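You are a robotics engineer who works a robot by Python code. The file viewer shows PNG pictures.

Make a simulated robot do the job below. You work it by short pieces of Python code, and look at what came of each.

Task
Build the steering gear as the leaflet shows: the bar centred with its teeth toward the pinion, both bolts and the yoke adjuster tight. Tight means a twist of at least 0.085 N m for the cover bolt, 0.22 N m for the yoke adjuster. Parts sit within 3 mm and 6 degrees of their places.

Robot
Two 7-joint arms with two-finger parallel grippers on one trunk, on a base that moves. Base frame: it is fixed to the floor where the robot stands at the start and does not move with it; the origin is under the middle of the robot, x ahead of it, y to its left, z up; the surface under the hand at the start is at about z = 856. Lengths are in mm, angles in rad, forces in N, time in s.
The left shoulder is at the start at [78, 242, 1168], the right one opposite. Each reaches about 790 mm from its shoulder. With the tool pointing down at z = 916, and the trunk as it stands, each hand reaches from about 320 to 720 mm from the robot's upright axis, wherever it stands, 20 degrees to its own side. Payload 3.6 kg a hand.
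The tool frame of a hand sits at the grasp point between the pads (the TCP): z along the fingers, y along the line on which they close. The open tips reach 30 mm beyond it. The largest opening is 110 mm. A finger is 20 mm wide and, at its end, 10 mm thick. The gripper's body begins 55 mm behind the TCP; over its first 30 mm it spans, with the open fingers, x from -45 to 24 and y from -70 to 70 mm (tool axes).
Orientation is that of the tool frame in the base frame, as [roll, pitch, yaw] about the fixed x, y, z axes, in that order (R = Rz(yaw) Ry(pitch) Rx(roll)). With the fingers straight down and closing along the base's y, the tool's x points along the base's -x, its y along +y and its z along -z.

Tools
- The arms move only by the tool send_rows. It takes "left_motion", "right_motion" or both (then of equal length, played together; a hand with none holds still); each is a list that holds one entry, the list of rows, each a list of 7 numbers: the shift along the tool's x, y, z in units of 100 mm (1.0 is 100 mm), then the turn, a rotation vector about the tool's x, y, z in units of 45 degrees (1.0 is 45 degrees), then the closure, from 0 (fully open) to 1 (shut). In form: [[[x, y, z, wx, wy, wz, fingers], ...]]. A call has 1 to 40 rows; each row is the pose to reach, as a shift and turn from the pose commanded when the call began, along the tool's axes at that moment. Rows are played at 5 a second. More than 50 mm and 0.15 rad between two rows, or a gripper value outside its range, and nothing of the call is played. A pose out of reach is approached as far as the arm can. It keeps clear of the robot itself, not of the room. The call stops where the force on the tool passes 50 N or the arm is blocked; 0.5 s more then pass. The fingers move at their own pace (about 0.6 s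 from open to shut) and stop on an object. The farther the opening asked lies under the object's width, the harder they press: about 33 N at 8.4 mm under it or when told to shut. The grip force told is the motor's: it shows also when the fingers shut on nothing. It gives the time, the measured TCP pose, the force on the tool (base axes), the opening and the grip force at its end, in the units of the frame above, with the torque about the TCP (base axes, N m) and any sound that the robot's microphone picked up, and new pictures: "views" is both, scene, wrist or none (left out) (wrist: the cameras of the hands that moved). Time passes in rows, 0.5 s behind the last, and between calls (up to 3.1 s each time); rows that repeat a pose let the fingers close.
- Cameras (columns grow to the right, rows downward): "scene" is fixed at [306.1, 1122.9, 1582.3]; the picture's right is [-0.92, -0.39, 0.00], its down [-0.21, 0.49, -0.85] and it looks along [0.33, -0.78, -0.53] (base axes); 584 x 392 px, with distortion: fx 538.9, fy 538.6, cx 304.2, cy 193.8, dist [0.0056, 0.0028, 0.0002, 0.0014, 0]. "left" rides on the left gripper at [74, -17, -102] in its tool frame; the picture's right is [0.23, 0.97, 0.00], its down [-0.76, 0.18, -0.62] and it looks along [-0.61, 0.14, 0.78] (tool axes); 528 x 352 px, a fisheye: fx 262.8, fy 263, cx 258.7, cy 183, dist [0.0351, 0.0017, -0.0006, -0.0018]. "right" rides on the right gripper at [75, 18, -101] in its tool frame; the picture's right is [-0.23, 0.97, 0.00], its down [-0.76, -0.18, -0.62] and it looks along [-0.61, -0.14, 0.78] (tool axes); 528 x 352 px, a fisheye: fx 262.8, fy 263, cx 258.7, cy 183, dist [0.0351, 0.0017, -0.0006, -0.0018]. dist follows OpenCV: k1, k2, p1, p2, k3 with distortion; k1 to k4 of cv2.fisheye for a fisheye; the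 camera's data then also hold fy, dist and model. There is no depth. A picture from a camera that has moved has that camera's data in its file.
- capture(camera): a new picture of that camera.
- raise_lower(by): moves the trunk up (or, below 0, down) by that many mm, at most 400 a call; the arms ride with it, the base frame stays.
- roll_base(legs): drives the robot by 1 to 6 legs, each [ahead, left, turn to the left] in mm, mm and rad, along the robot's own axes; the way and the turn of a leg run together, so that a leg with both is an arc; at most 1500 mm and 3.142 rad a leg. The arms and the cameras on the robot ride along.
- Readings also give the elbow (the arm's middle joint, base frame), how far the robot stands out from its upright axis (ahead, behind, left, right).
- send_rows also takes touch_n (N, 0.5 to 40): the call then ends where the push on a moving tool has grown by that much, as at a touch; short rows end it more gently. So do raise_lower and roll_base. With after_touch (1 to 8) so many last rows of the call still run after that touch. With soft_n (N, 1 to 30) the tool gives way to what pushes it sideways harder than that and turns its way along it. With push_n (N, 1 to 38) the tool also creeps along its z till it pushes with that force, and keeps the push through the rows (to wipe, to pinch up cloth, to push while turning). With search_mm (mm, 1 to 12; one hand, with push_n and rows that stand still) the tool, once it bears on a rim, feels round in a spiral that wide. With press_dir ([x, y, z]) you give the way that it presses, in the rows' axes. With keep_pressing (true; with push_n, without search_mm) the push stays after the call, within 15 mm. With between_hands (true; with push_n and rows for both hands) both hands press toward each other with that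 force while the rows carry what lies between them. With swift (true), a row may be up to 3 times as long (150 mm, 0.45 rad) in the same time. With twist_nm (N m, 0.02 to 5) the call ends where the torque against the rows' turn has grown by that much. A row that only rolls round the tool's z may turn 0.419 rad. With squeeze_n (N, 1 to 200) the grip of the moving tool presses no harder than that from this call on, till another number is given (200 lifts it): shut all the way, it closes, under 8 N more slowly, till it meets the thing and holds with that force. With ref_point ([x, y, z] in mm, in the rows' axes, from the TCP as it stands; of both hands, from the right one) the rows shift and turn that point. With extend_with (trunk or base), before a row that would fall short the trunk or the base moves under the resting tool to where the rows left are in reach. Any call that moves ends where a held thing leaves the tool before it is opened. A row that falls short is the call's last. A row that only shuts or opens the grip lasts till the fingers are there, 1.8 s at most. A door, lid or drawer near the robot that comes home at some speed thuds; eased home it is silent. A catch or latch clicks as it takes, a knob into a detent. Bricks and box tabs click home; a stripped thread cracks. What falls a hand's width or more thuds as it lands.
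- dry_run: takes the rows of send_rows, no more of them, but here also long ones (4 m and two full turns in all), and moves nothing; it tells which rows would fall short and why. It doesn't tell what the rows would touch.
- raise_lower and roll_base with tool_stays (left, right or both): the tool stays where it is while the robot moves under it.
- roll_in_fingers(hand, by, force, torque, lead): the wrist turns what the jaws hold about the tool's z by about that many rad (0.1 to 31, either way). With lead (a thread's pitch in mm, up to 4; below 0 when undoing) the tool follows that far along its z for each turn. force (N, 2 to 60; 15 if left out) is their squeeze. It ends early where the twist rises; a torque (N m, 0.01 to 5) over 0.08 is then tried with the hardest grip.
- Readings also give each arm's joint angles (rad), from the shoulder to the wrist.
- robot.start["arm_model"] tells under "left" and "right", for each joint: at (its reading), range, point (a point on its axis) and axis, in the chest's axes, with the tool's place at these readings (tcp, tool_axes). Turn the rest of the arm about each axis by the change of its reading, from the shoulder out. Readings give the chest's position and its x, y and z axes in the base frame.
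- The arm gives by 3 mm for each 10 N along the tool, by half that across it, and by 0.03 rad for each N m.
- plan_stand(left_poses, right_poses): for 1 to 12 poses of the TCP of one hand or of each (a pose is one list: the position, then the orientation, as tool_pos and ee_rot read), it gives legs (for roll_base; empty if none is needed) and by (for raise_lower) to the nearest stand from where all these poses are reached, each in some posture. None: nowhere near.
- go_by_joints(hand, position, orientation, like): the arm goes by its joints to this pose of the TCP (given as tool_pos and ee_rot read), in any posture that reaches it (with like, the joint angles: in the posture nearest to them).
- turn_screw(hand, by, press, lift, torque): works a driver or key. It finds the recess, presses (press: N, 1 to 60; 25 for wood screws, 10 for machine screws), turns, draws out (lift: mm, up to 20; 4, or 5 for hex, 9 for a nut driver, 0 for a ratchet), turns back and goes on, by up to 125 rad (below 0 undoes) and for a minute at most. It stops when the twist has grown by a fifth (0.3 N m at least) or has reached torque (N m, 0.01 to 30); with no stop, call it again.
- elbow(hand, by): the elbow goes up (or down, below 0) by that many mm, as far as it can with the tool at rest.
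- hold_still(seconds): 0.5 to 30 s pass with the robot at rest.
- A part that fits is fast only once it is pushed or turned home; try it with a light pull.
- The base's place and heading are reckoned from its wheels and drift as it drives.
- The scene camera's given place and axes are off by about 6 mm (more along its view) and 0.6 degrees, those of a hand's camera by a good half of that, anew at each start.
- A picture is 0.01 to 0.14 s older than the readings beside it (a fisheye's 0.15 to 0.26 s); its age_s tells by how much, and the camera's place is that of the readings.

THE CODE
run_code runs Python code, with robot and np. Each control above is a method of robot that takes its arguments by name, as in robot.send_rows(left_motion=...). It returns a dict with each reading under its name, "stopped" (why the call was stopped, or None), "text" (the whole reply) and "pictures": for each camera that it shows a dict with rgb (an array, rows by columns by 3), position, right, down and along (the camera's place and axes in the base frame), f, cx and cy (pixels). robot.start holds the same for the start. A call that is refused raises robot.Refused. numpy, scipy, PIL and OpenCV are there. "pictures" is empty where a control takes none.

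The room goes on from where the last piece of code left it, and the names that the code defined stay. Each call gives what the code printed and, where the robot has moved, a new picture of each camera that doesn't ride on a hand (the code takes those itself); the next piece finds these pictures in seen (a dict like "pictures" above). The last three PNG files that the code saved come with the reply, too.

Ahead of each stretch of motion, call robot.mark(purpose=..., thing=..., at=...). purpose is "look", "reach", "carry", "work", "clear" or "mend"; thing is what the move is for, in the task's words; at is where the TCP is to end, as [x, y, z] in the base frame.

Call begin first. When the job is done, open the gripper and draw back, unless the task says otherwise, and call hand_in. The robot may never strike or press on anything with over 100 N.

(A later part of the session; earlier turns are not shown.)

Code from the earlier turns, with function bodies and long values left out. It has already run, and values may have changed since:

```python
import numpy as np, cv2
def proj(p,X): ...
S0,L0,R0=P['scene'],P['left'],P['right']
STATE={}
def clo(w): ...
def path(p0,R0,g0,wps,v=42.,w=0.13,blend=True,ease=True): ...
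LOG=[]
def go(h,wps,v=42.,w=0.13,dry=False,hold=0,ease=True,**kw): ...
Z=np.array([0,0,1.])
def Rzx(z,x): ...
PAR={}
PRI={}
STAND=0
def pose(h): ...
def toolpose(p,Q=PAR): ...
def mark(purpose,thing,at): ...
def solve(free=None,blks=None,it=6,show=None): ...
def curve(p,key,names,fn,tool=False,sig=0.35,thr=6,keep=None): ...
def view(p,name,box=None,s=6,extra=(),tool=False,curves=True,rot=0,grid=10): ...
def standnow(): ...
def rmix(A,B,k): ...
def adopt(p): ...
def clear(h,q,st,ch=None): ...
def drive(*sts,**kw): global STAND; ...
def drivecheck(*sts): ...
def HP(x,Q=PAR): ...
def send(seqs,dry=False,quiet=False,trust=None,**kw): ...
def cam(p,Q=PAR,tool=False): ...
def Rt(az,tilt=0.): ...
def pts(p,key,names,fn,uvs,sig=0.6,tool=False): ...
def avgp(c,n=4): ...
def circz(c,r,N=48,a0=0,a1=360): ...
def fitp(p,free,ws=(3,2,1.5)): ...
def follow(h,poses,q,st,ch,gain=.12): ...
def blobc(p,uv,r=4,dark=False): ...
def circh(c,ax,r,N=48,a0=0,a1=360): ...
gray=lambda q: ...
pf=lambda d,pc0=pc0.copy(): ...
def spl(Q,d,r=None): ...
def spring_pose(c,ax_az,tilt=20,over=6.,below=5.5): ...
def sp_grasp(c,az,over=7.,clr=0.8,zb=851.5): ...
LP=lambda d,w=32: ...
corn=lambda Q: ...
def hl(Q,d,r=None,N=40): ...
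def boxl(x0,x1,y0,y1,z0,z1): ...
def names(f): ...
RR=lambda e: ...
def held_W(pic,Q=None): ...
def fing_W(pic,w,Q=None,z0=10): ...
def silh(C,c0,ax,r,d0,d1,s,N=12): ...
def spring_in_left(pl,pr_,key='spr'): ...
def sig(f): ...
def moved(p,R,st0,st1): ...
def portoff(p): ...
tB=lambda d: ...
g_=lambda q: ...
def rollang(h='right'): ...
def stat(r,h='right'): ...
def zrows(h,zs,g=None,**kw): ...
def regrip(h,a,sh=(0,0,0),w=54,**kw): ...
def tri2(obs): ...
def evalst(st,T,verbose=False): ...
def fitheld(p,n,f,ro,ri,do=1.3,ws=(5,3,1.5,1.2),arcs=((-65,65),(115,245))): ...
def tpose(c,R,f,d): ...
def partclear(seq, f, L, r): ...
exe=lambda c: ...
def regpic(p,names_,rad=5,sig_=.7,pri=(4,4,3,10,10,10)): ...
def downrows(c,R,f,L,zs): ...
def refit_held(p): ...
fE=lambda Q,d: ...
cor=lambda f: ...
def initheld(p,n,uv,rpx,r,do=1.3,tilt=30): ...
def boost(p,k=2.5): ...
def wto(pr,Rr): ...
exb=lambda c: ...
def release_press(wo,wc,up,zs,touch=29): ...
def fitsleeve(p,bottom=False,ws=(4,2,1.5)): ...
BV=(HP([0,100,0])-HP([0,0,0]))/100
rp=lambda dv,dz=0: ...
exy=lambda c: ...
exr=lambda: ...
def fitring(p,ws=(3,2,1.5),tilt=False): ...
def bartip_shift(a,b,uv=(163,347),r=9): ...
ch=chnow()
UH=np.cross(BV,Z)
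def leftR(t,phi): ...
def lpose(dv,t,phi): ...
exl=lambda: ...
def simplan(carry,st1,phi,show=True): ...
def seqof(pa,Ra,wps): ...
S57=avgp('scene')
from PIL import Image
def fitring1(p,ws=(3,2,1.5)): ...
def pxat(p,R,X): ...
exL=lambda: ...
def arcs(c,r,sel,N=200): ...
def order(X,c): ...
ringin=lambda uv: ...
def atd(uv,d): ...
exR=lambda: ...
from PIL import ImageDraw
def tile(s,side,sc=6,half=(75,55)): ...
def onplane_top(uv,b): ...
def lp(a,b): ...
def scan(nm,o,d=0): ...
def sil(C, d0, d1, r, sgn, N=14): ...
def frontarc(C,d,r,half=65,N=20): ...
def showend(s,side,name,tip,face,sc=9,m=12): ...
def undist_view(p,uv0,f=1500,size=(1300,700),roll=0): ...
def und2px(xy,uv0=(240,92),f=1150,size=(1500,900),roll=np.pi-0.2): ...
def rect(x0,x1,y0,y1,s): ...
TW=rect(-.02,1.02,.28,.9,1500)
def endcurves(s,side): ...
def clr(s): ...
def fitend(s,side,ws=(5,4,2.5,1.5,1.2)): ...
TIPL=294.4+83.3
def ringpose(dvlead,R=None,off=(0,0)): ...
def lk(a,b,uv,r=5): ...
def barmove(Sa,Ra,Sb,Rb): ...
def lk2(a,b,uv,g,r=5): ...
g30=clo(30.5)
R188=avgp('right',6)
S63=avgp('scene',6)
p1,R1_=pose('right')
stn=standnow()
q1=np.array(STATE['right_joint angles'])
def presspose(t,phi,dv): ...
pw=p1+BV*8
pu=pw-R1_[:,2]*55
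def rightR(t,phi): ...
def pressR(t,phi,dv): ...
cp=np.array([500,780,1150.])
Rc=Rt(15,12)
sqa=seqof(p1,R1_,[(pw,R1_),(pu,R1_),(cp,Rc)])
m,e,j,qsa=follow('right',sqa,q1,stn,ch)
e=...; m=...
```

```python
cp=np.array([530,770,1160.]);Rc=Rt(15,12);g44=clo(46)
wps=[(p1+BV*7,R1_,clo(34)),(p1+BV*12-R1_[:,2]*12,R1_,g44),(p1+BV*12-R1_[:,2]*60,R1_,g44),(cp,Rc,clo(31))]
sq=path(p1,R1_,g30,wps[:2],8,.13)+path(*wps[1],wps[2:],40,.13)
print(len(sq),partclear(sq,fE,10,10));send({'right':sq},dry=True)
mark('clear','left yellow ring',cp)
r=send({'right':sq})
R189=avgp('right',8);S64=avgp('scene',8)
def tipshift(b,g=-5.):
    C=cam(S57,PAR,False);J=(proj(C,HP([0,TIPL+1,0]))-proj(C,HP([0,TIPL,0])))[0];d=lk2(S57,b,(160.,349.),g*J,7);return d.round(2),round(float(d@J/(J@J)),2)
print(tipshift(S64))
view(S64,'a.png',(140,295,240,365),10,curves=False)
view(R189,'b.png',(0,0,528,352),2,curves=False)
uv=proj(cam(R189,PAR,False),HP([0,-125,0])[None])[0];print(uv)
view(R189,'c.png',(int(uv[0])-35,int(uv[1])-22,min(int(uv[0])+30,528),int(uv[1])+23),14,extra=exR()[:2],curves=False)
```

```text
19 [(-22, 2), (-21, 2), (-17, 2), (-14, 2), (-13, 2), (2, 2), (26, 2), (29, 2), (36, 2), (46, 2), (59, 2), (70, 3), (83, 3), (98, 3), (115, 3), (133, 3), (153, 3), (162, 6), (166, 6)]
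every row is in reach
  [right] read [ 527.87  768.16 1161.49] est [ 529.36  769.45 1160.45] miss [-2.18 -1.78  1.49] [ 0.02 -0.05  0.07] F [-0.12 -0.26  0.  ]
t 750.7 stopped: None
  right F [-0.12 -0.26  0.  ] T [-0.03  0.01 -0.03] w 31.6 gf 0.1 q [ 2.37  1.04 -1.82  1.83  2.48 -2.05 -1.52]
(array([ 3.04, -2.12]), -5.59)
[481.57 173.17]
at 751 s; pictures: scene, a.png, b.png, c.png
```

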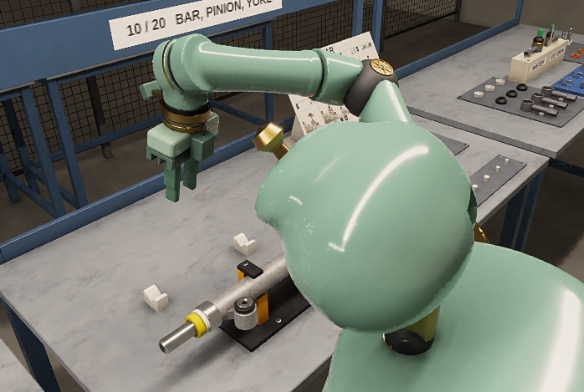

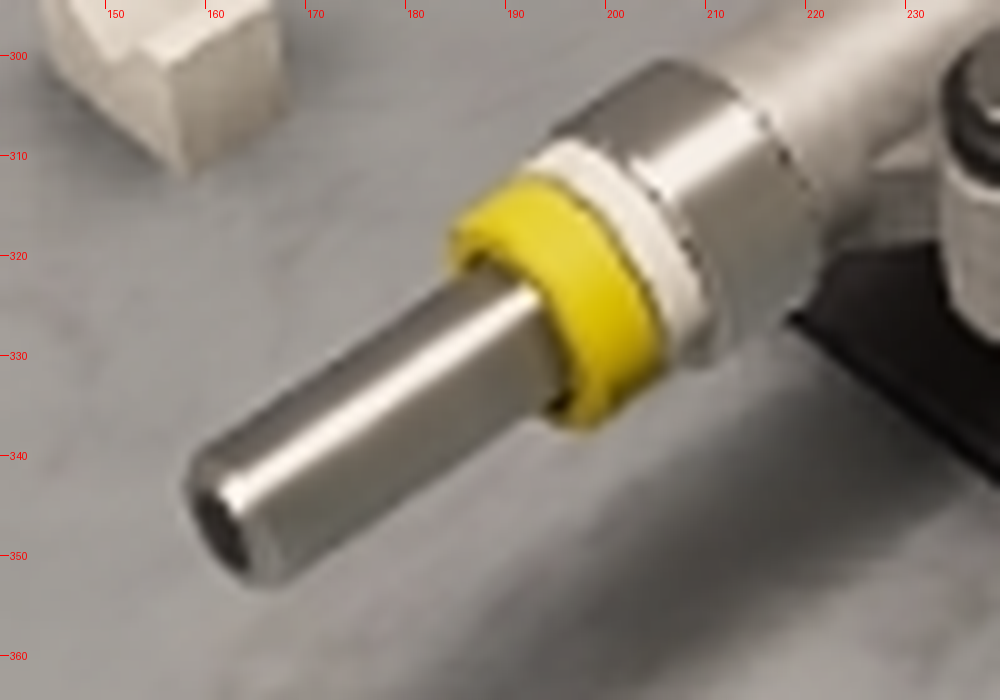

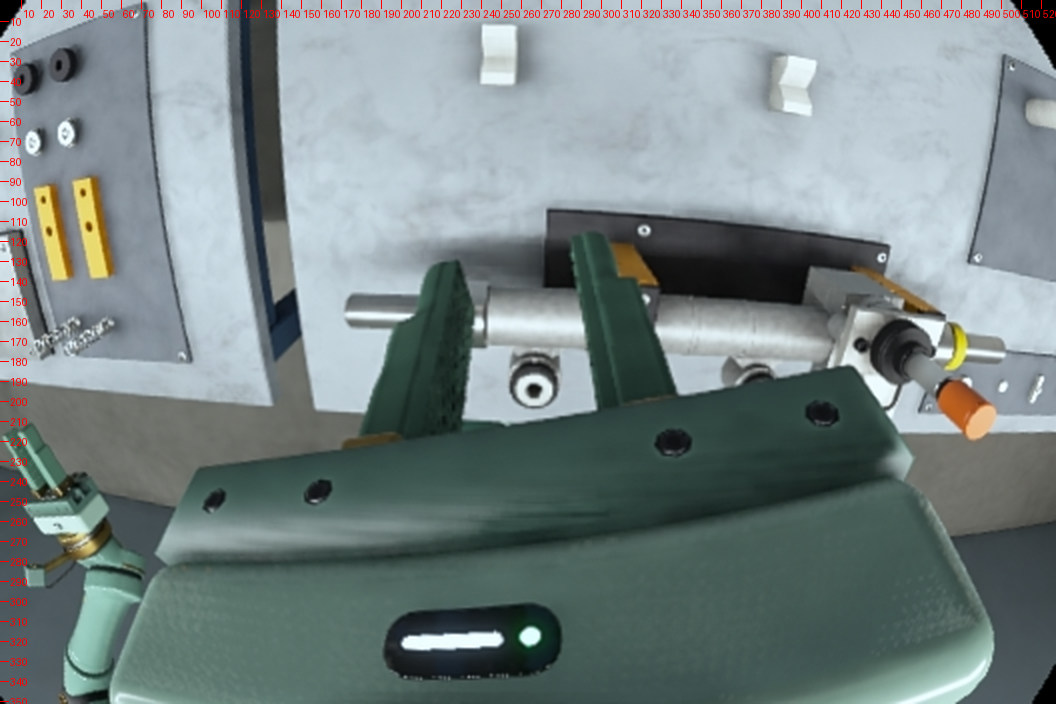

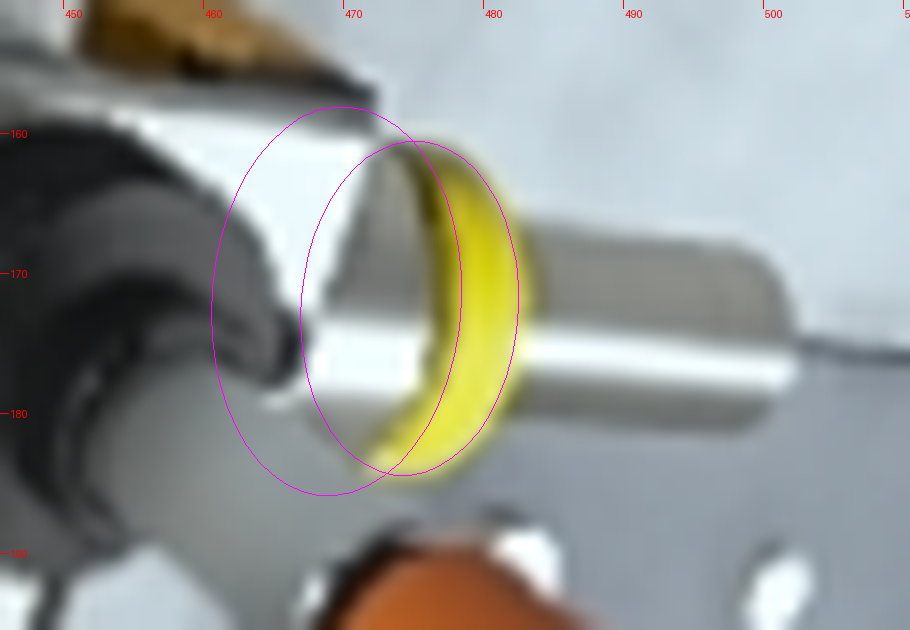

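```python
p1,R1_=pose('right');stn=standnow();q1=np.array(STATE['right_joint angles'])
for st2 in [np.array([-50,600,20.]),np.array([-50,630,18.]),np.array([-50,600,15.]),np.array([-50,560,15.]),np.array([-55,640,15.])]:
  pc_,Rc_=moved(p1,R1_,stn,st2)
  for t,phi in [(57,20),(60,10),(52,20)]:
    pe,Re=pressR(t,phi,-107.1);ph,_=pressR(t,phi,-130);pa=ph-Re[:,2]*55
    mids=[(np.array([480,360,1090.]),rmix(Rc_,Re,.65))]
    sq=seqof(pc_,Rc_,mids+[(pa,Re),(ph,Re),(pe,Re)]);m,e,j,qs=follow('right',sq,q1,st2,ch)
    cl=min(clear('right',x[0],st2,ch)[0] for x in qs[:-3]);pc=min(partclear([(a,b,1) for a,b in sq[:-5]],fE,10,10))
    print(st2.round(),pc_.round(),t,phi,round(m,2),round(e,3),round(j,2),cl,pc,'end',qs[-1][0].round(2),round(qs[-1][2],2),len(sq),moved(*pose('left'),stn,st2)[0].round())
drivecheck(np.array([-50,610,17.]))
```

```text
[-50. 600.  20.] [ 512.  460. 1160.] 57 20 0.27 0.0 0.11 (95, 'palm', 'bar') (42, 2) end [ 1.71  1.76 -1.75  2.24  1.91 -0.91 -0.72] 0.27 21 [ 306. 1029.  974.]
[-50. 600.  20.] [ 512.  460. 1160.] 60 10 0.33 0.0 0.12 (98, 'palm', 'bar') (48, 2) end [ 1.72  1.67 -1.7   2.16  2.08 -1.14 -0.59] 0.36 21 [ 306. 1029.  974.]
[-50. 600.  20.] [ 512.  460. 1160.] 52 20 0.32 0.0 0.12 (91, 'palm', 'bar') (40, 2) end [ 1.71  1.78 -1.78  2.2   2.05 -0.84 -0.92] 0.32 21 [ 306. 1029.  974.]
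[-50. 630.  18.] [ 507.  470. 1160.] 57 20 0.34 0.0 0.12 (96, 'palm', 'bar') (44, 2) end [ 1.73  1.76 -1.76  2.18  2.01 -0.94 -0.85] 0.34 20 [ 321. 1046.  974.]
[-50. 630.  18.] [ 507.  470. 1160.] 60 10 0.33 0.0 0.12 (98, 'palm', 'bar') (46, 0) end [ 1.72  1.67 -1.7   2.1   2.15 -1.17 -0.68] 0.42 21 [ 321. 1046.  974.]
[-50. 630.  18.] [ 507.  470. 1160.] 52 20 0.35 0.0 0.12 (92, 'palm', 'bar') (42, 2) end [ 1.73  1.77 -1.79  2.13  2.16 -0.89 -1.03] 0.38 20 [ 321. 1046.  974.]
[-50. 600.  15.] [ 498.  411. 1160.] 57 20 0.32 0.0 0.12 (95, 'palm', 'bar') (44, 2) end [ 1.64  1.59 -1.67  2.19  1.9  -0.9  -0.69] 0.32 20 [342. 996. 974.]
[-50. 600.  15.] [ 498.  411. 1160.] 60 10 0.34 0.0 0.11 (99, 'palm', 'bar') (49, 2) end [ 1.67  1.51 -1.64  2.1   2.08 -1.14 -0.56] 0.41 20 [342. 996. 974.]
[-50. 600.  15.] [ 498.  411. 1160.] 52 20 0.36 0.0 0.11 (92, 'palm', 'bar') (42, 2) end [ 1.62  1.61 -1.69  2.15  2.03 -0.82 -0.88] 0.37 20 [342. 996. 974.]
[-50. 560.  15.] [ 498.  371. 1160.] 57 20 0.28 0.0 0.13 (95, 'palm', 'bar') (44, 2) end [ 1.61  1.49 -1.64  2.23  1.76 -0.89 -0.48] 0.28 20 [342. 956. 974.]
[-50. 560.  15.] [ 498.  371. 1160.] 60 10 0.35 0.0 0.1 (99, 'palm', 'bar') (49, 2) end [ 1.65  1.41 -1.62  2.13  1.98 -1.11 -0.41] 0.38 20 [342. 956. 974.]
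[-50. 560.  15.] [ 498.  371. 1160.] 52 20 0.32 0.0 0.13 (92, 'palm', 'bar') (42, 2) end [ 1.58  1.52 -1.65  2.19  1.87 -0.79 -0.68] 0.32 20 [342. 956. 974.]
[-55. 640.  15.] [ 493.  451. 1160.] 57 20 0.37 0.0 0.11 (95, 'palm', 'bar') (44, 2) end [ 1.68  1.67 -1.7   2.12  2.05 -0.94 -0.88] 0.4 20 [ 337. 1036.  974.]
[-55. 640.  15.] [ 493.  451. 1160.] 60 10 0.33 0.0 0.12 (99, 'palm', 'bar') (49, 2) end [ 1.69  1.58 -1.66  2.03  2.18 -1.18 -0.71] 0.48 20 [ 337. 1036.  974.]
[-55. 640.  15.] [ 493.  451. 1160.] 52 20 0.35 0.0 0.11 (92, 'palm', 'bar') (42, 2) end [ 1.67  1.68 -1.73  2.07  2.2  -0.89 -1.07] 0.45 20 [ 337. 1036.  974.]
[-43. 860.  25.] (108, 'palm', 'bench') (143, 'upper', 'pinion')
[-44. 829.  24.] (105, 'palm', 'bench') (152, 'upper', 'pinion')
[-45. 797.  23.] (102, 'palm', 'bench') (149, 'palm', 'pinion')
[-45. 766.  22.] (99, 'palm', 'bench') (127, 'palm', 'pinion')
[-46. 735.  21.] (96, 'palm', 'bench') (114, 'palm', 'pinion')
[-47. 704.  20.] (94, 'palm', 'bench') (109, 'palm', 'pinion')
[-48. 672.  19.] (92, 'palm', 'bench') (107, 'palm', 'pinion')
[-49. 641.  18.] (91, 'palm', 'bench') (105, 'palm', 'pinion')
[-50. 610.  17.] (89, 'palm', 'bench') (107, 'palm', 'pinion')
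at 751 s; pictures: none, as the robot has not moved
```

```python
st2=np.array([-50,585,18.])
mark('mend','right yellow ring',moved(p1,R1_,stn,st2)[0])
r=drive(st2)
R190=avgp('right',6);S65=avgp('scene',6)
LMn=['psFR','psFL','t1sNL','t1sFL','csR']
view(R190,'a.png',(0,0,528,352),2,extra=exR()[:2]+[circz(PAR[n_][:3],4) for n_ in LMn]+[circz(np.array([409,597.9,972]),4)],curves=False)
print(proj(cam(R190,PAR,False),np.array([PAR[n_][:3] for n_ in LMn])).round(1),pose('right')[0],tipshift(S65))
```

```text
t 753.1 stopped: None
  left F [ 0.09  0.04 -0.3 ] T [-0.02  0.02 -0.01] w 31.4 gf 0.1 q [ 0.59  1.28 -1.12  2.29  1.96  1.06  1.66]
  right F [-0.2   0.25 -0.7 ] T [ 0.01  0.04 -0.01] w 31.6 gf 0.2 q [ 2.37  1.04 -1.82  1.83  2.48 -2.05 -1.52]
stand [-52.   584.68  18.13]
[[257.2  97.2]
 [128.8 113.6]
 [336.7  83. ]
 [326.8 -38.1]
 [237.4 129.2]] [ 509.1   430.39 1161.24] (array([ 3.1 , -2.15]), -5.7)
at 753 s; pictures: scene, a.png
```

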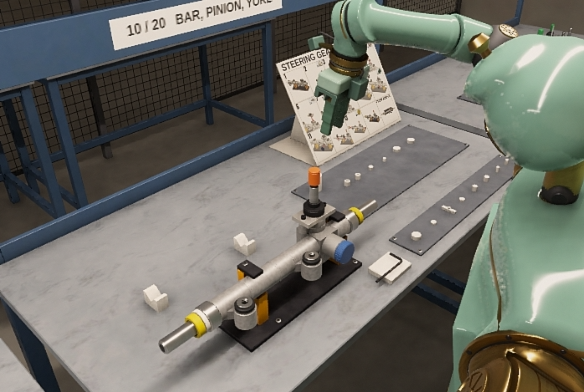

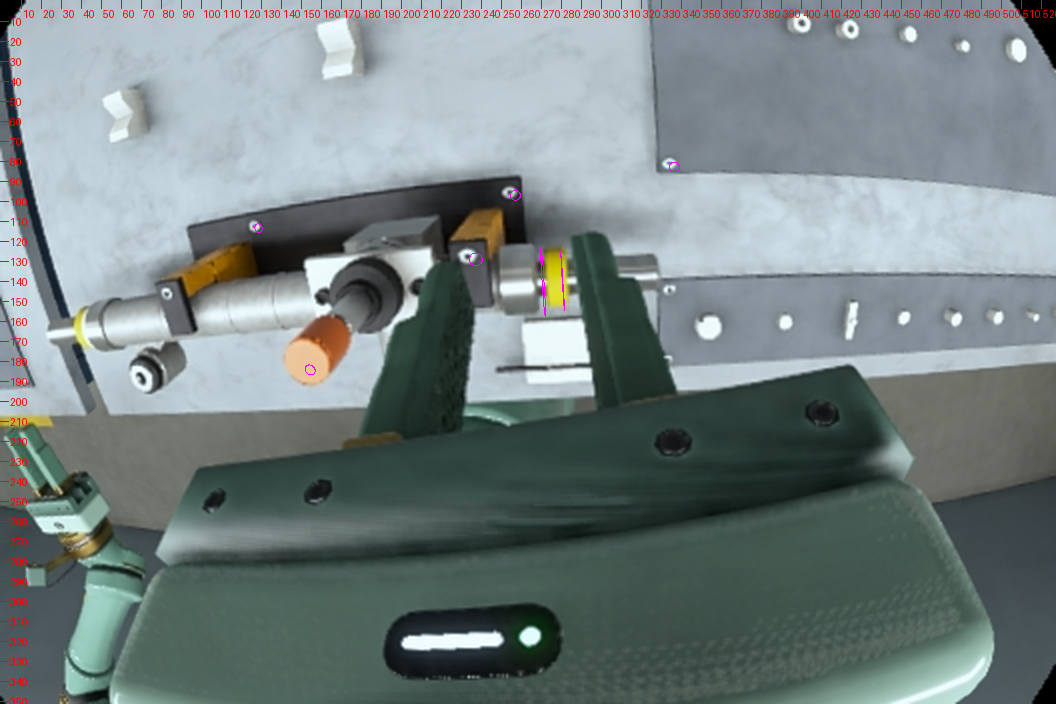

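```python
p=R190;e_='e%d'%p['id'];d_='d%d'%STAND
uvs=[blobc(p,u_,4) for u_ in [(254.7,96),(127.3,112.7),(334.2,81.7),(233.3,127.8)]]
Xs=np.array([PAR[n_][:3] for n_ in ('psFR','psFL','t1sNL','csR')])
pts(p,'reg',[],lambda Q:Xs,uvs,.6);solve([d_,e_])
print(PAR[d_],PAR[e_],(np.array(uvs)-proj(cam(p,PAR,False),Xs)).round(1).tolist(),standnow(),pose('right')[0])
TIPR=-168.3-5.65;TIPL=377.7-5.65
C=cam(p,PAR,False)
view(p,'a.png',(240,112,340,168),13,extra=[frontarc(C,-94.1+1.5,23.1,90),frontarc(C,-94.1,21.6,90),frontarc(C,-99.7-1.3,20,90),frontarc(C,-112.7+1.3,20,90),frontarc(C,TIPR,10.5,90),frontarc(C,TIPR+2,12.5,90),sil(C,-115,TIPR+2,12.45,1),sil(C,-115,TIPR+2,12.45,-1)],curves=False)
```

```text
[ 9.5  10.39  0.57  1.71  0.06 25.63] [-0.01 -0.01  0.02  0.47  0.03 -0.02] [[-0.2, 0.0], [0.3, -0.0], [0.2, -0.0], [-0.2, 0.0]] [-54.39 580.87  18.04] [ 506.48  425.65 1161.27]
at 753 s; pictures: a.png
```

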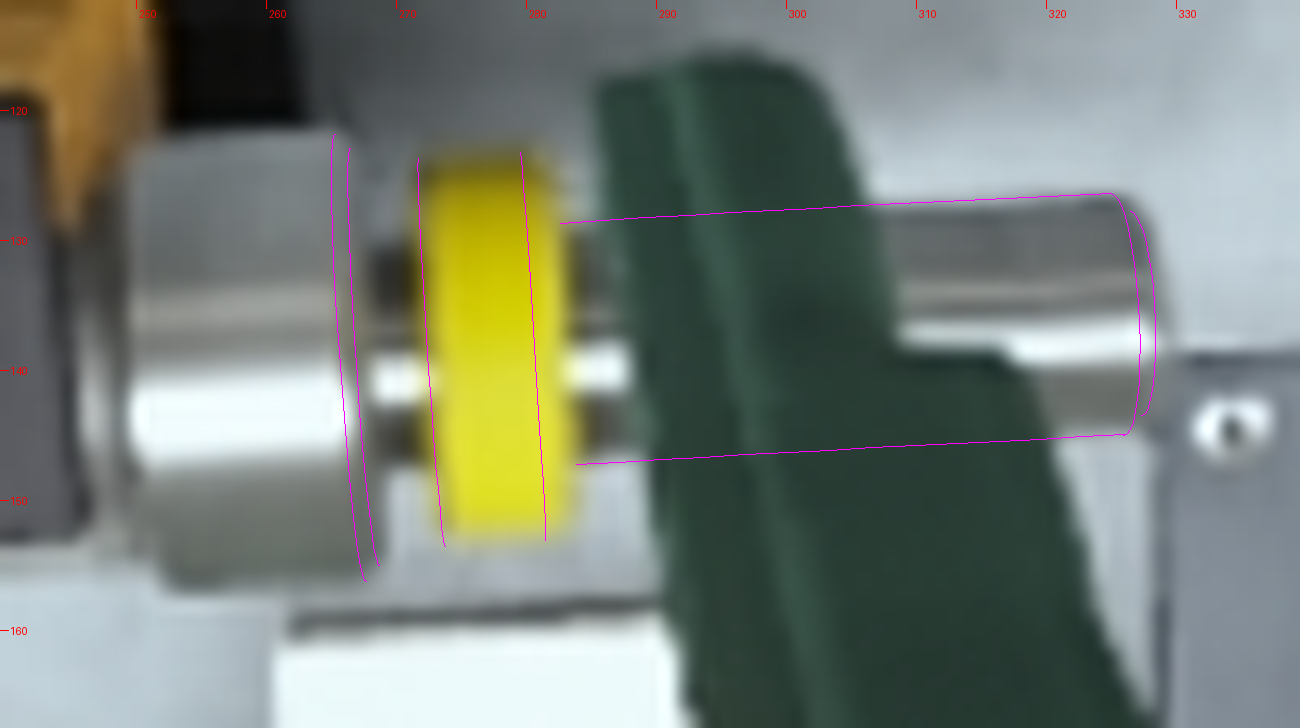

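```python
p1,R1_=pose('right');g52=clo(52)
ph,Re=pressR(55,15,-128);pa=ph-Re[:,2]*50
wps=[(np.array([478,365,1085.]),rmix(R1_,Re,.65),g52),(pa,Re,g52),(ph,Re,g52)]
sq=path(p1,R1_,clo(31),wps,38,.13);print(len(sq),partclear(sq,fE,10,10));send({'right':sq},dry=True)
mark('mend','right yellow ring',ph)
r=send({'right':sq})
R191=avgp('right',6)
exR2=lambda:[circh(HP([0,-95.2,0]),BV,23),circh(HP([0,-112.6,0]),BV,20),circh(HP([0,TIPR-1,0]),BV,6.7),circh(HP([0,TIPR+1,0]),BV,12.5)]
view(R191,'a.png',(170,50,360,230),5,extra=exR2(),curves=False)
```

```text
17 [(72, 0), (73, 0), (75, 0), (78, 0), (82, 0), (87, 0), (93, 0), (100, 0), (93, 2), (83, 2), (67, 2), (52, 2), (38, 2), (27, 2), (12, 2), (-11, 2), (-20, 2)]
every row is in reach
  [right] read [449.   369.32 963.17] est [449.   370.07 963.2 ] miss [-0.04 -1.07 -0.04] [-0.09 -0.   -0.14] F [-0.05  0.41  0.3 ]
t 757.7 stopped: None
  right F [-0.05  0.41  0.3 ] T [ 0.05  0.03 -0.02] w 52.1 gf 0.1 q [ 2.15  1.69 -2.16  2.14  2.05 -1.02 -0.74]
at 758 s; pictures: scene, a.png
```

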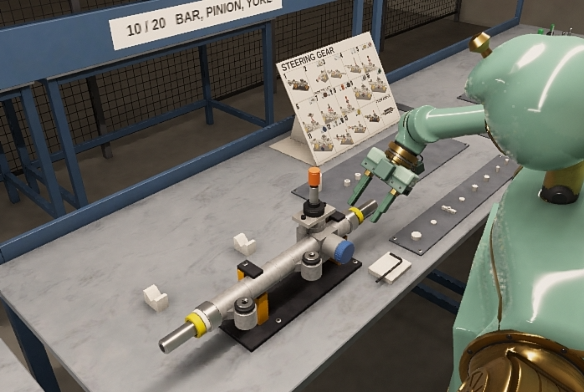

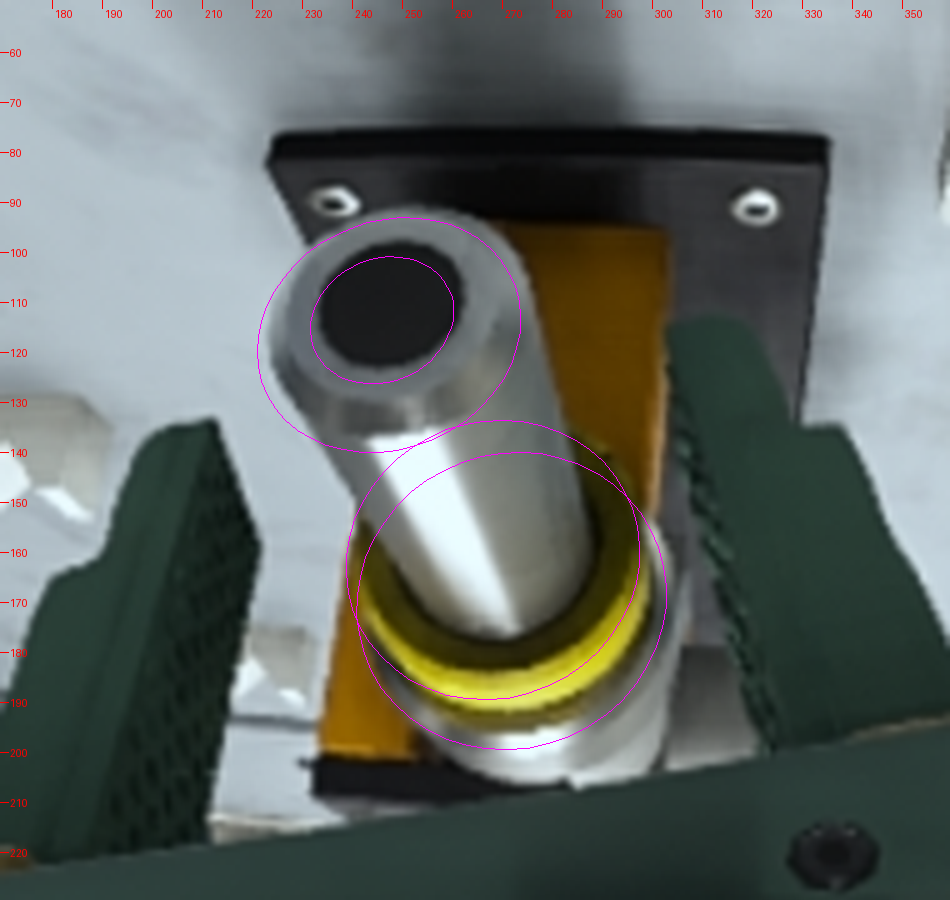

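```python
p=R191;e_='e%d'%p['id'];PRI[e_]=(np.zeros(6),np.array([3,3,3,6,6,6.]))
uvs=[blobc(p,(236.7,89.7),5),blobc(p,(320.7,91),5),np.array([247.8,110.3])]
Xs=np.array([PAR['psFR'][:3],PAR['psNR'][:3],HP([0,TIPR-1,0])])
print(proj(cam(p,PAR,False),Xs).round(1))
pts(p,'reg',[],lambda Q:Xs,uvs,.6);solve([e_])
D1=circh(HP([0,TIPR-1,0]),BV,6.7,30);curve(p,'a1',[],lambda Q,C:D1)
D2=order(arcs(HP([0,-112.8,0]),13.2,lambda uv:uv[:,1]>164)[::4],HP([0,-112.8,0]));curve(p,'a2',[],lambda Q,C:D2)
fitp(p,[e_],ws=(1.5,1.2,1))
view(p,'a.png',(205,70,335,215),7,extra=exR2(),curves=True)
tp,tR=toolpose(p,PAR);print(tp,pose('right')[0],((tp+tR@[-10,0,29.5])-HP([0,0,0]))@np.c_[UH,BV,Z],'bar in tool y at ring/at z=0',(HP([0,-112,0])-tp)@tR[:,1],(HP([0,-150,0])-tp)@tR[:,1])
```

```text
[[235.7  88.7]
 [319.9  89.9]
 [245.7 113.3]]
{'e931': array([ 0.28, -1.68,  2.61, -7.2 , -3.71, -4.54])}
[449.29 368.39 965.82] [449.   370.07 963.2 ] [   0.47 -130.18    2.42] bar in tool y at ring/at z=0 1.1539557989467117 1.0144061571572913
at 758 s; pictures: a.png
```

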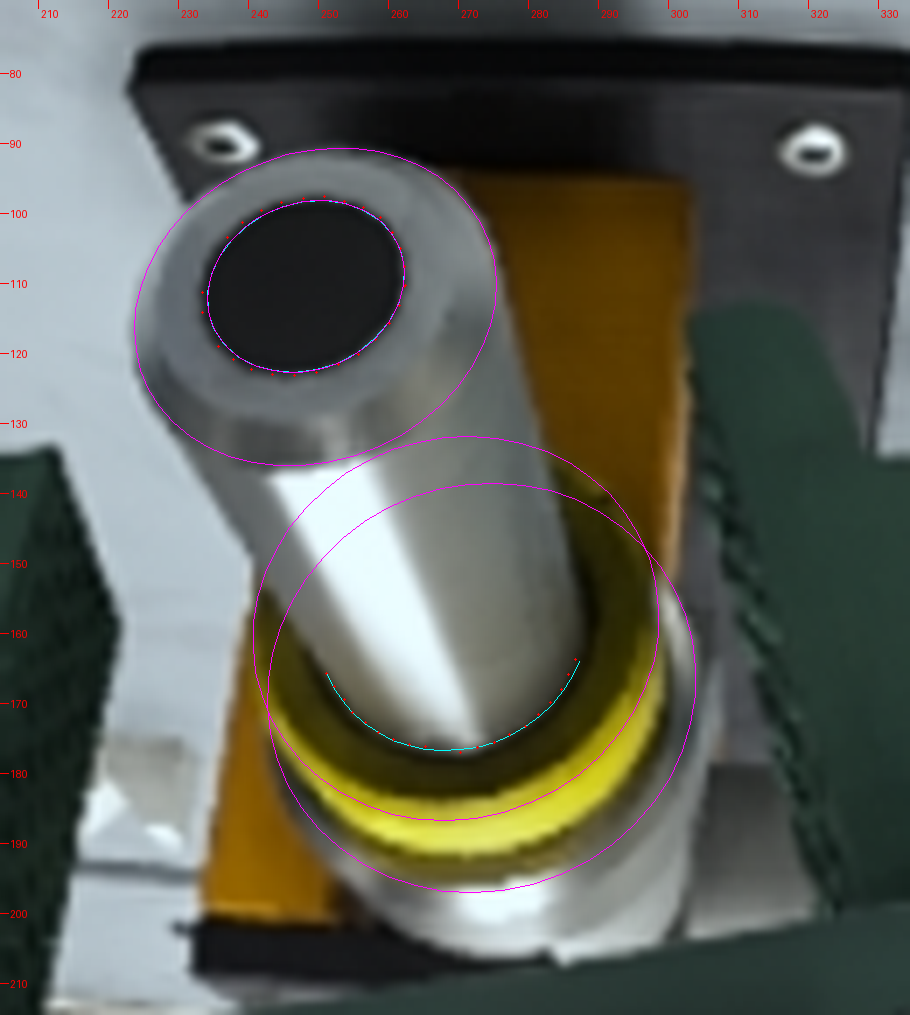

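```python
adopt(R191)
pA,Re=pressR(55,15,-121);pB,_=pressR(55,15,-91)
p1,R1_=pose('right')
sq=path(p1,R1_,g52,[(pA,Re,g30)],3,.13,ease=False)+path(pA,Re,g30,[(pB,Re,g30)],2.2,.13,ease=False)
mark('mend','right yellow ring',pressR(55,15,-108)[0])
r=send({'right':sq},touch_n=29)
R192=avgp('right',6);S66=avgp('scene',6)
view(R192,'a.png',(195,50,335,215),6,curves=False)
p1,R1_=pose('right');print(((p1+R1_@[-10,0,29.5])-HP([0,0,0]))@np.c_[UH,BV,Z],tipshift(S66),[l for l in LOG[-1]['text'].split('\n') if 'sound' in l or 'stop' in l])
view(S66,'b.png',(335,190,385,235),16,extra=exR()[:2],curves=False)
```

```text
[right] read [449.23 388.1  960.81] est [448.77 388.09 963.22] miss [  0.21 -19.3   -2.38] [-0.61  0.01  0.09] F [  1.17 -11.85  -0.6 ]
t 761.5 stopped: stopped in row 16 (right hand): the force on the tool changed by as much as was asked; the commanded pose now lies on the row's line, as far along as the tool got
  right F [  1.17 -11.85  -0.6 ] T [-0.26 -0.01 -0.08] w 30.1 gf 0.0 q [ 2.12  1.63 -2.15  2.17  1.99 -0.97 -0.67]
[   0.  -110.3    0. ] (array([ 3.12, -2.16]), -5.78) ["stopped in row 16 (right hand): the force on the tool changed by as much as was asked; the commanded pose now lies on the row's line, as far along as the tool got"]
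at 761 s; pictures: scene, a.png, b.png
```

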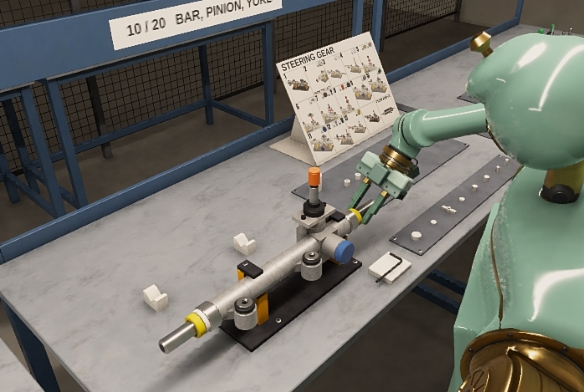

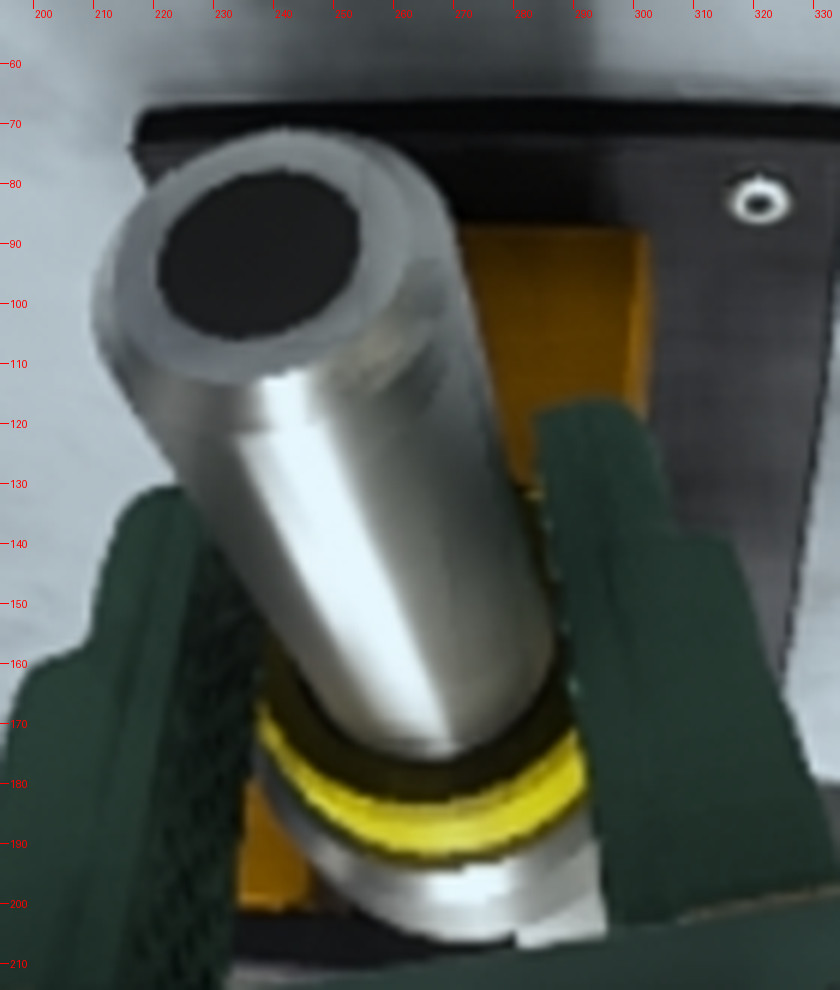

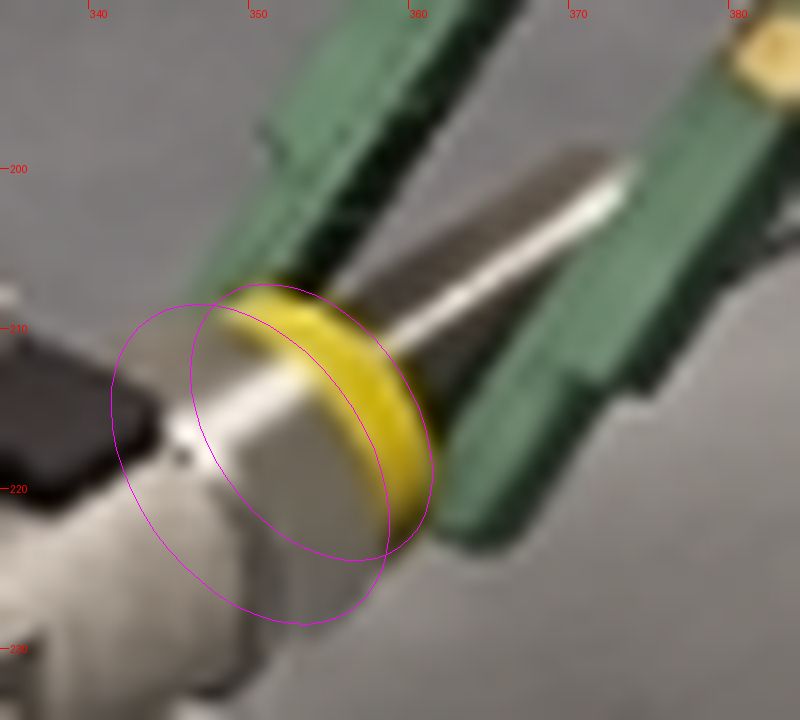

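```python
p1,R1_=pose('right');g80=clo(85)
pf=np.array([450,300,1085.]);Rf=rightR(62,8)
wps=[(p1-BV*7,R1_,clo(35)),(p1-BV*12-R1_[:,2]*12,R1_,clo(50)),(p1-BV*12-R1_[:,2]*60,R1_,g80),(pf,Rf,g80)]
sq=path(p1,R1_,g30,wps[:2],8,.13)+path(*wps[1],wps[2:],35,.13)
send({'right':sq},dry=True)
mark('clear','right yellow ring',pf)
r=send({'right':sq})
R193=avgp('right',8);S67=avgp('scene',10)
print(tipshift(S67),lk2(S57,S67,(357.,214.),np.zeros(2),5),lk2(S64,S67,(197.,322.),np.zeros(2),7))
view(R193,'a.png',(100,30,430,250),4,curves=False)
Image.fromarray(S67['rgb'][150:375,130:430]).resize((1500,1125),Image.LANCZOS).save('b.png')
```

```text
every row is in reach
  [right] read [ 448.9   301.8  1083.16] est [ 449.67  300.54 1084.45] miss [-1.06  1.82 -1.84] [0.5  0.4  0.41] F [0.37 0.14 0.2 ]
t 764.7 stopped: None
  right F [0.37 0.14 0.2 ] T [-0.03  0.03 -0.01] w 84.4 gf 0.0 q [ 2.15  1.69 -1.7   1.98  2.53 -1.77 -0.43]
(array([ 3.1 , -2.16]), -5.76) [-0.09 -0.08] [0.03 0.05]
at 765 s; pictures: scene, a.png, b.png
```

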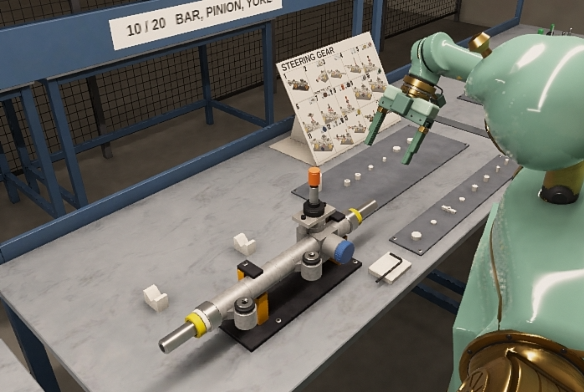

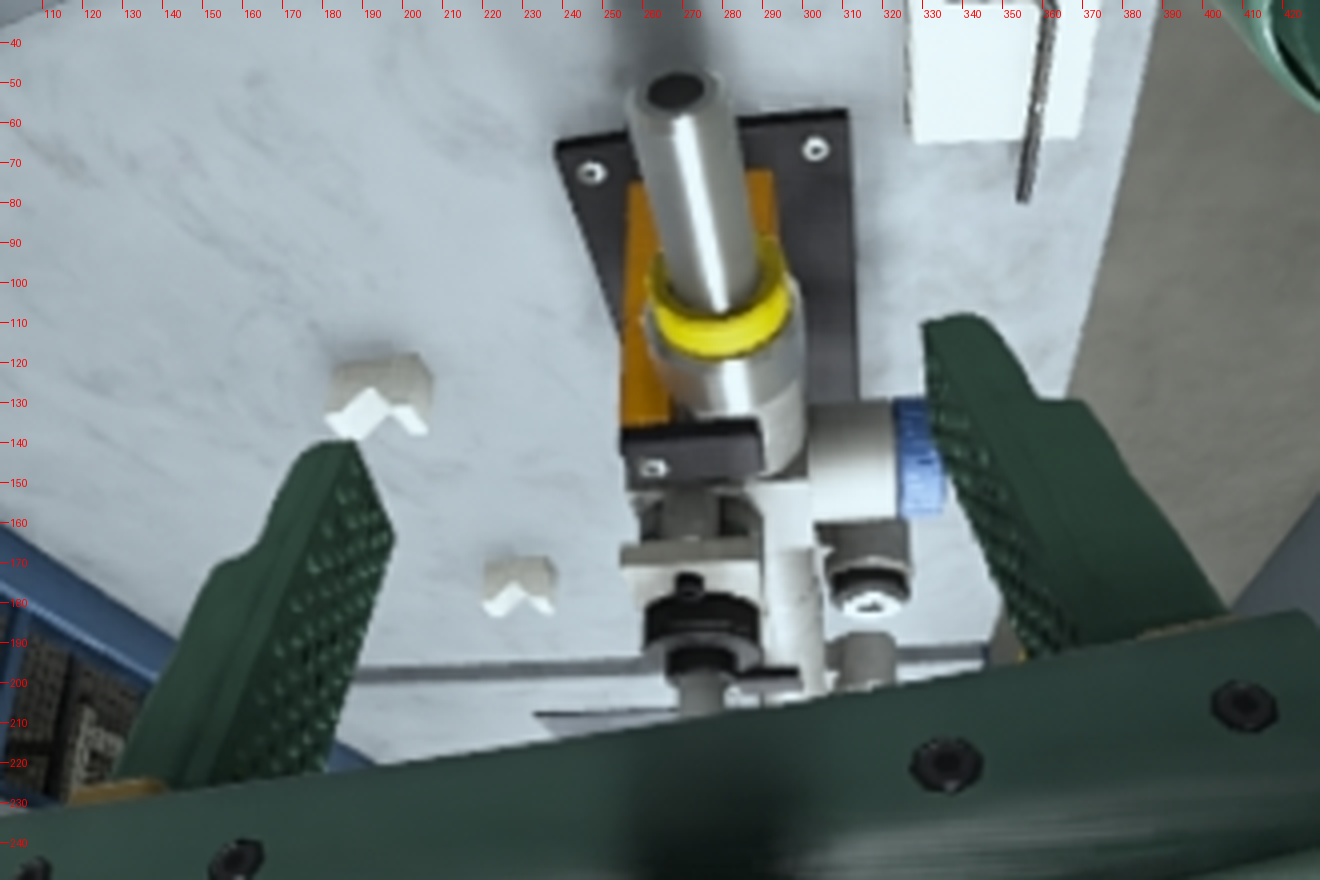

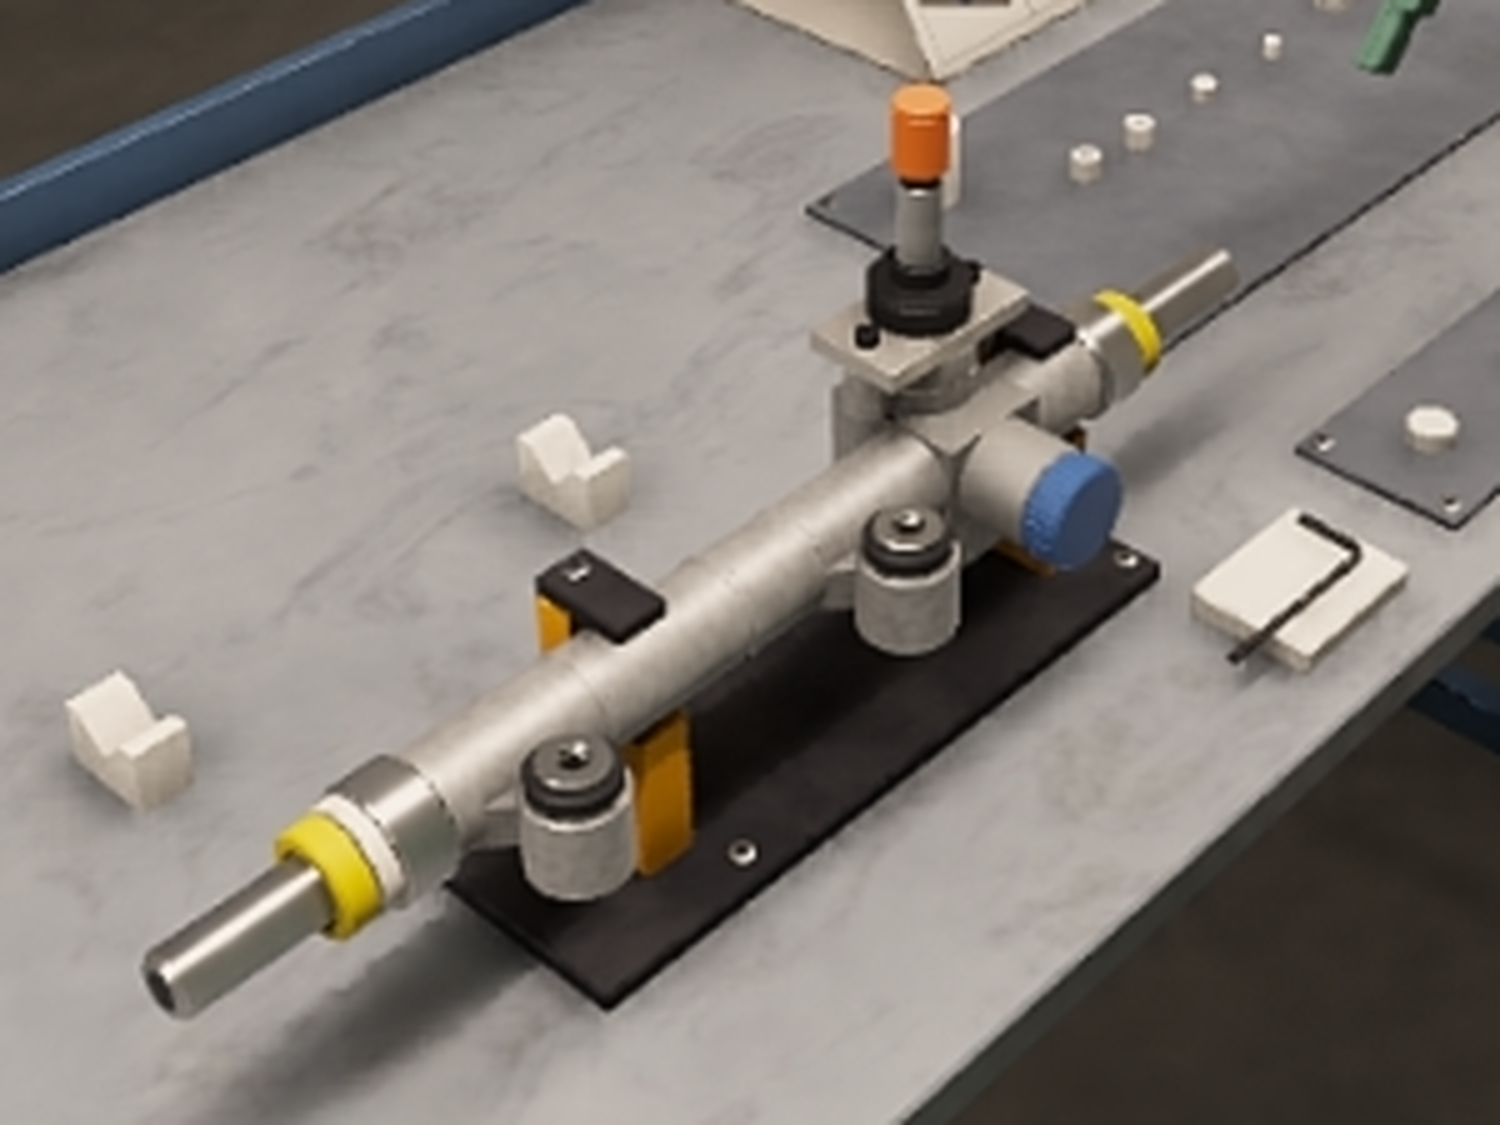

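```python
for nm,uv,r_ in [('orange',(314,177),7),('dust',(314,208),7),('blue',(345,252),8),('sleeveR',(311,258),6),('sleeveL',(244,305),7),('flange',(207,316),4),('key',(395,262),8),('cover',(300,221),6)]:
    print(nm,lk2(S57,S67,(float(uv[0]),float(uv[1])),np.zeros(2),r_).round(2))
print({k:PAR[k] for k in ('orT','orD','dustD','blT','blR','portC','pinE','pinS','covT','pcNR','pcNL','bs1','svD','buD')})
Image.fromarray(np.hstack([S0['rgb'][225:300,355:430],S67['rgb'][225:300,355:430]])).resize((1200,600),Image.LANCZOS).save('a.png')
im=Image.fromarray((np.clip(TW/190,0,1)**.7*255).astype(np.uint8));d=ImageDraw.Draw(im)
for x in range(0,1560,100): d.line([(x,0),(x,12)],fill=(255,0,0));d.text((x+2,12),str(x),fill=(255,0,0))
for y in range(0,930,100): d.line([(0,y),(12,y)],fill=(255,0,0));d.text((14,y),str(y),fill=(255,0,0))
im.save('b.png')
```

```text
orange [0.01 0.03]
dust [ 0.02 -0.01]
blue [ 0.02 -0.08]
sleeveR [-0.02 -0.  ]
sleeveL [ 0.02 -0.01]
flange [ 0.   -0.11]
key [-0.   -0.01]
cover [0.01 0.02]
{'orT': array([691.58, -49.74, 882.14]), 'orD': array([10.91]), 'dustD': array([11.9 ,  9.3 , 21.21,  9.83, 24.8 ,  8.  ]), 'blT': array([563.09, 177.78, 875.04]), 'blR': array([20.6, 22. , 14. ]), 'portC': array([401.02, 523.14, 945.2 ]), 'pinE': array([  8.52,   6.01, 162.03, 180.  ]), 'pinS': array([ 471.21,  523.5 , 1091.39,    1.87,   -3.11]), 'covT': array([8.09]), 'pcNR': array([408.93, 437.86, 855.7 ]), 'pcNL': array([406.72, 755.41, 852.83]), 'bs1': array([408.36, 597.72, 971.19]), 'svD': array([12.31,  6.12,  5.25]), 'buD': array([17.08,  9.69,  7.  , 12.5 ])}
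at 765 s; pictures: a.png, b.png
```

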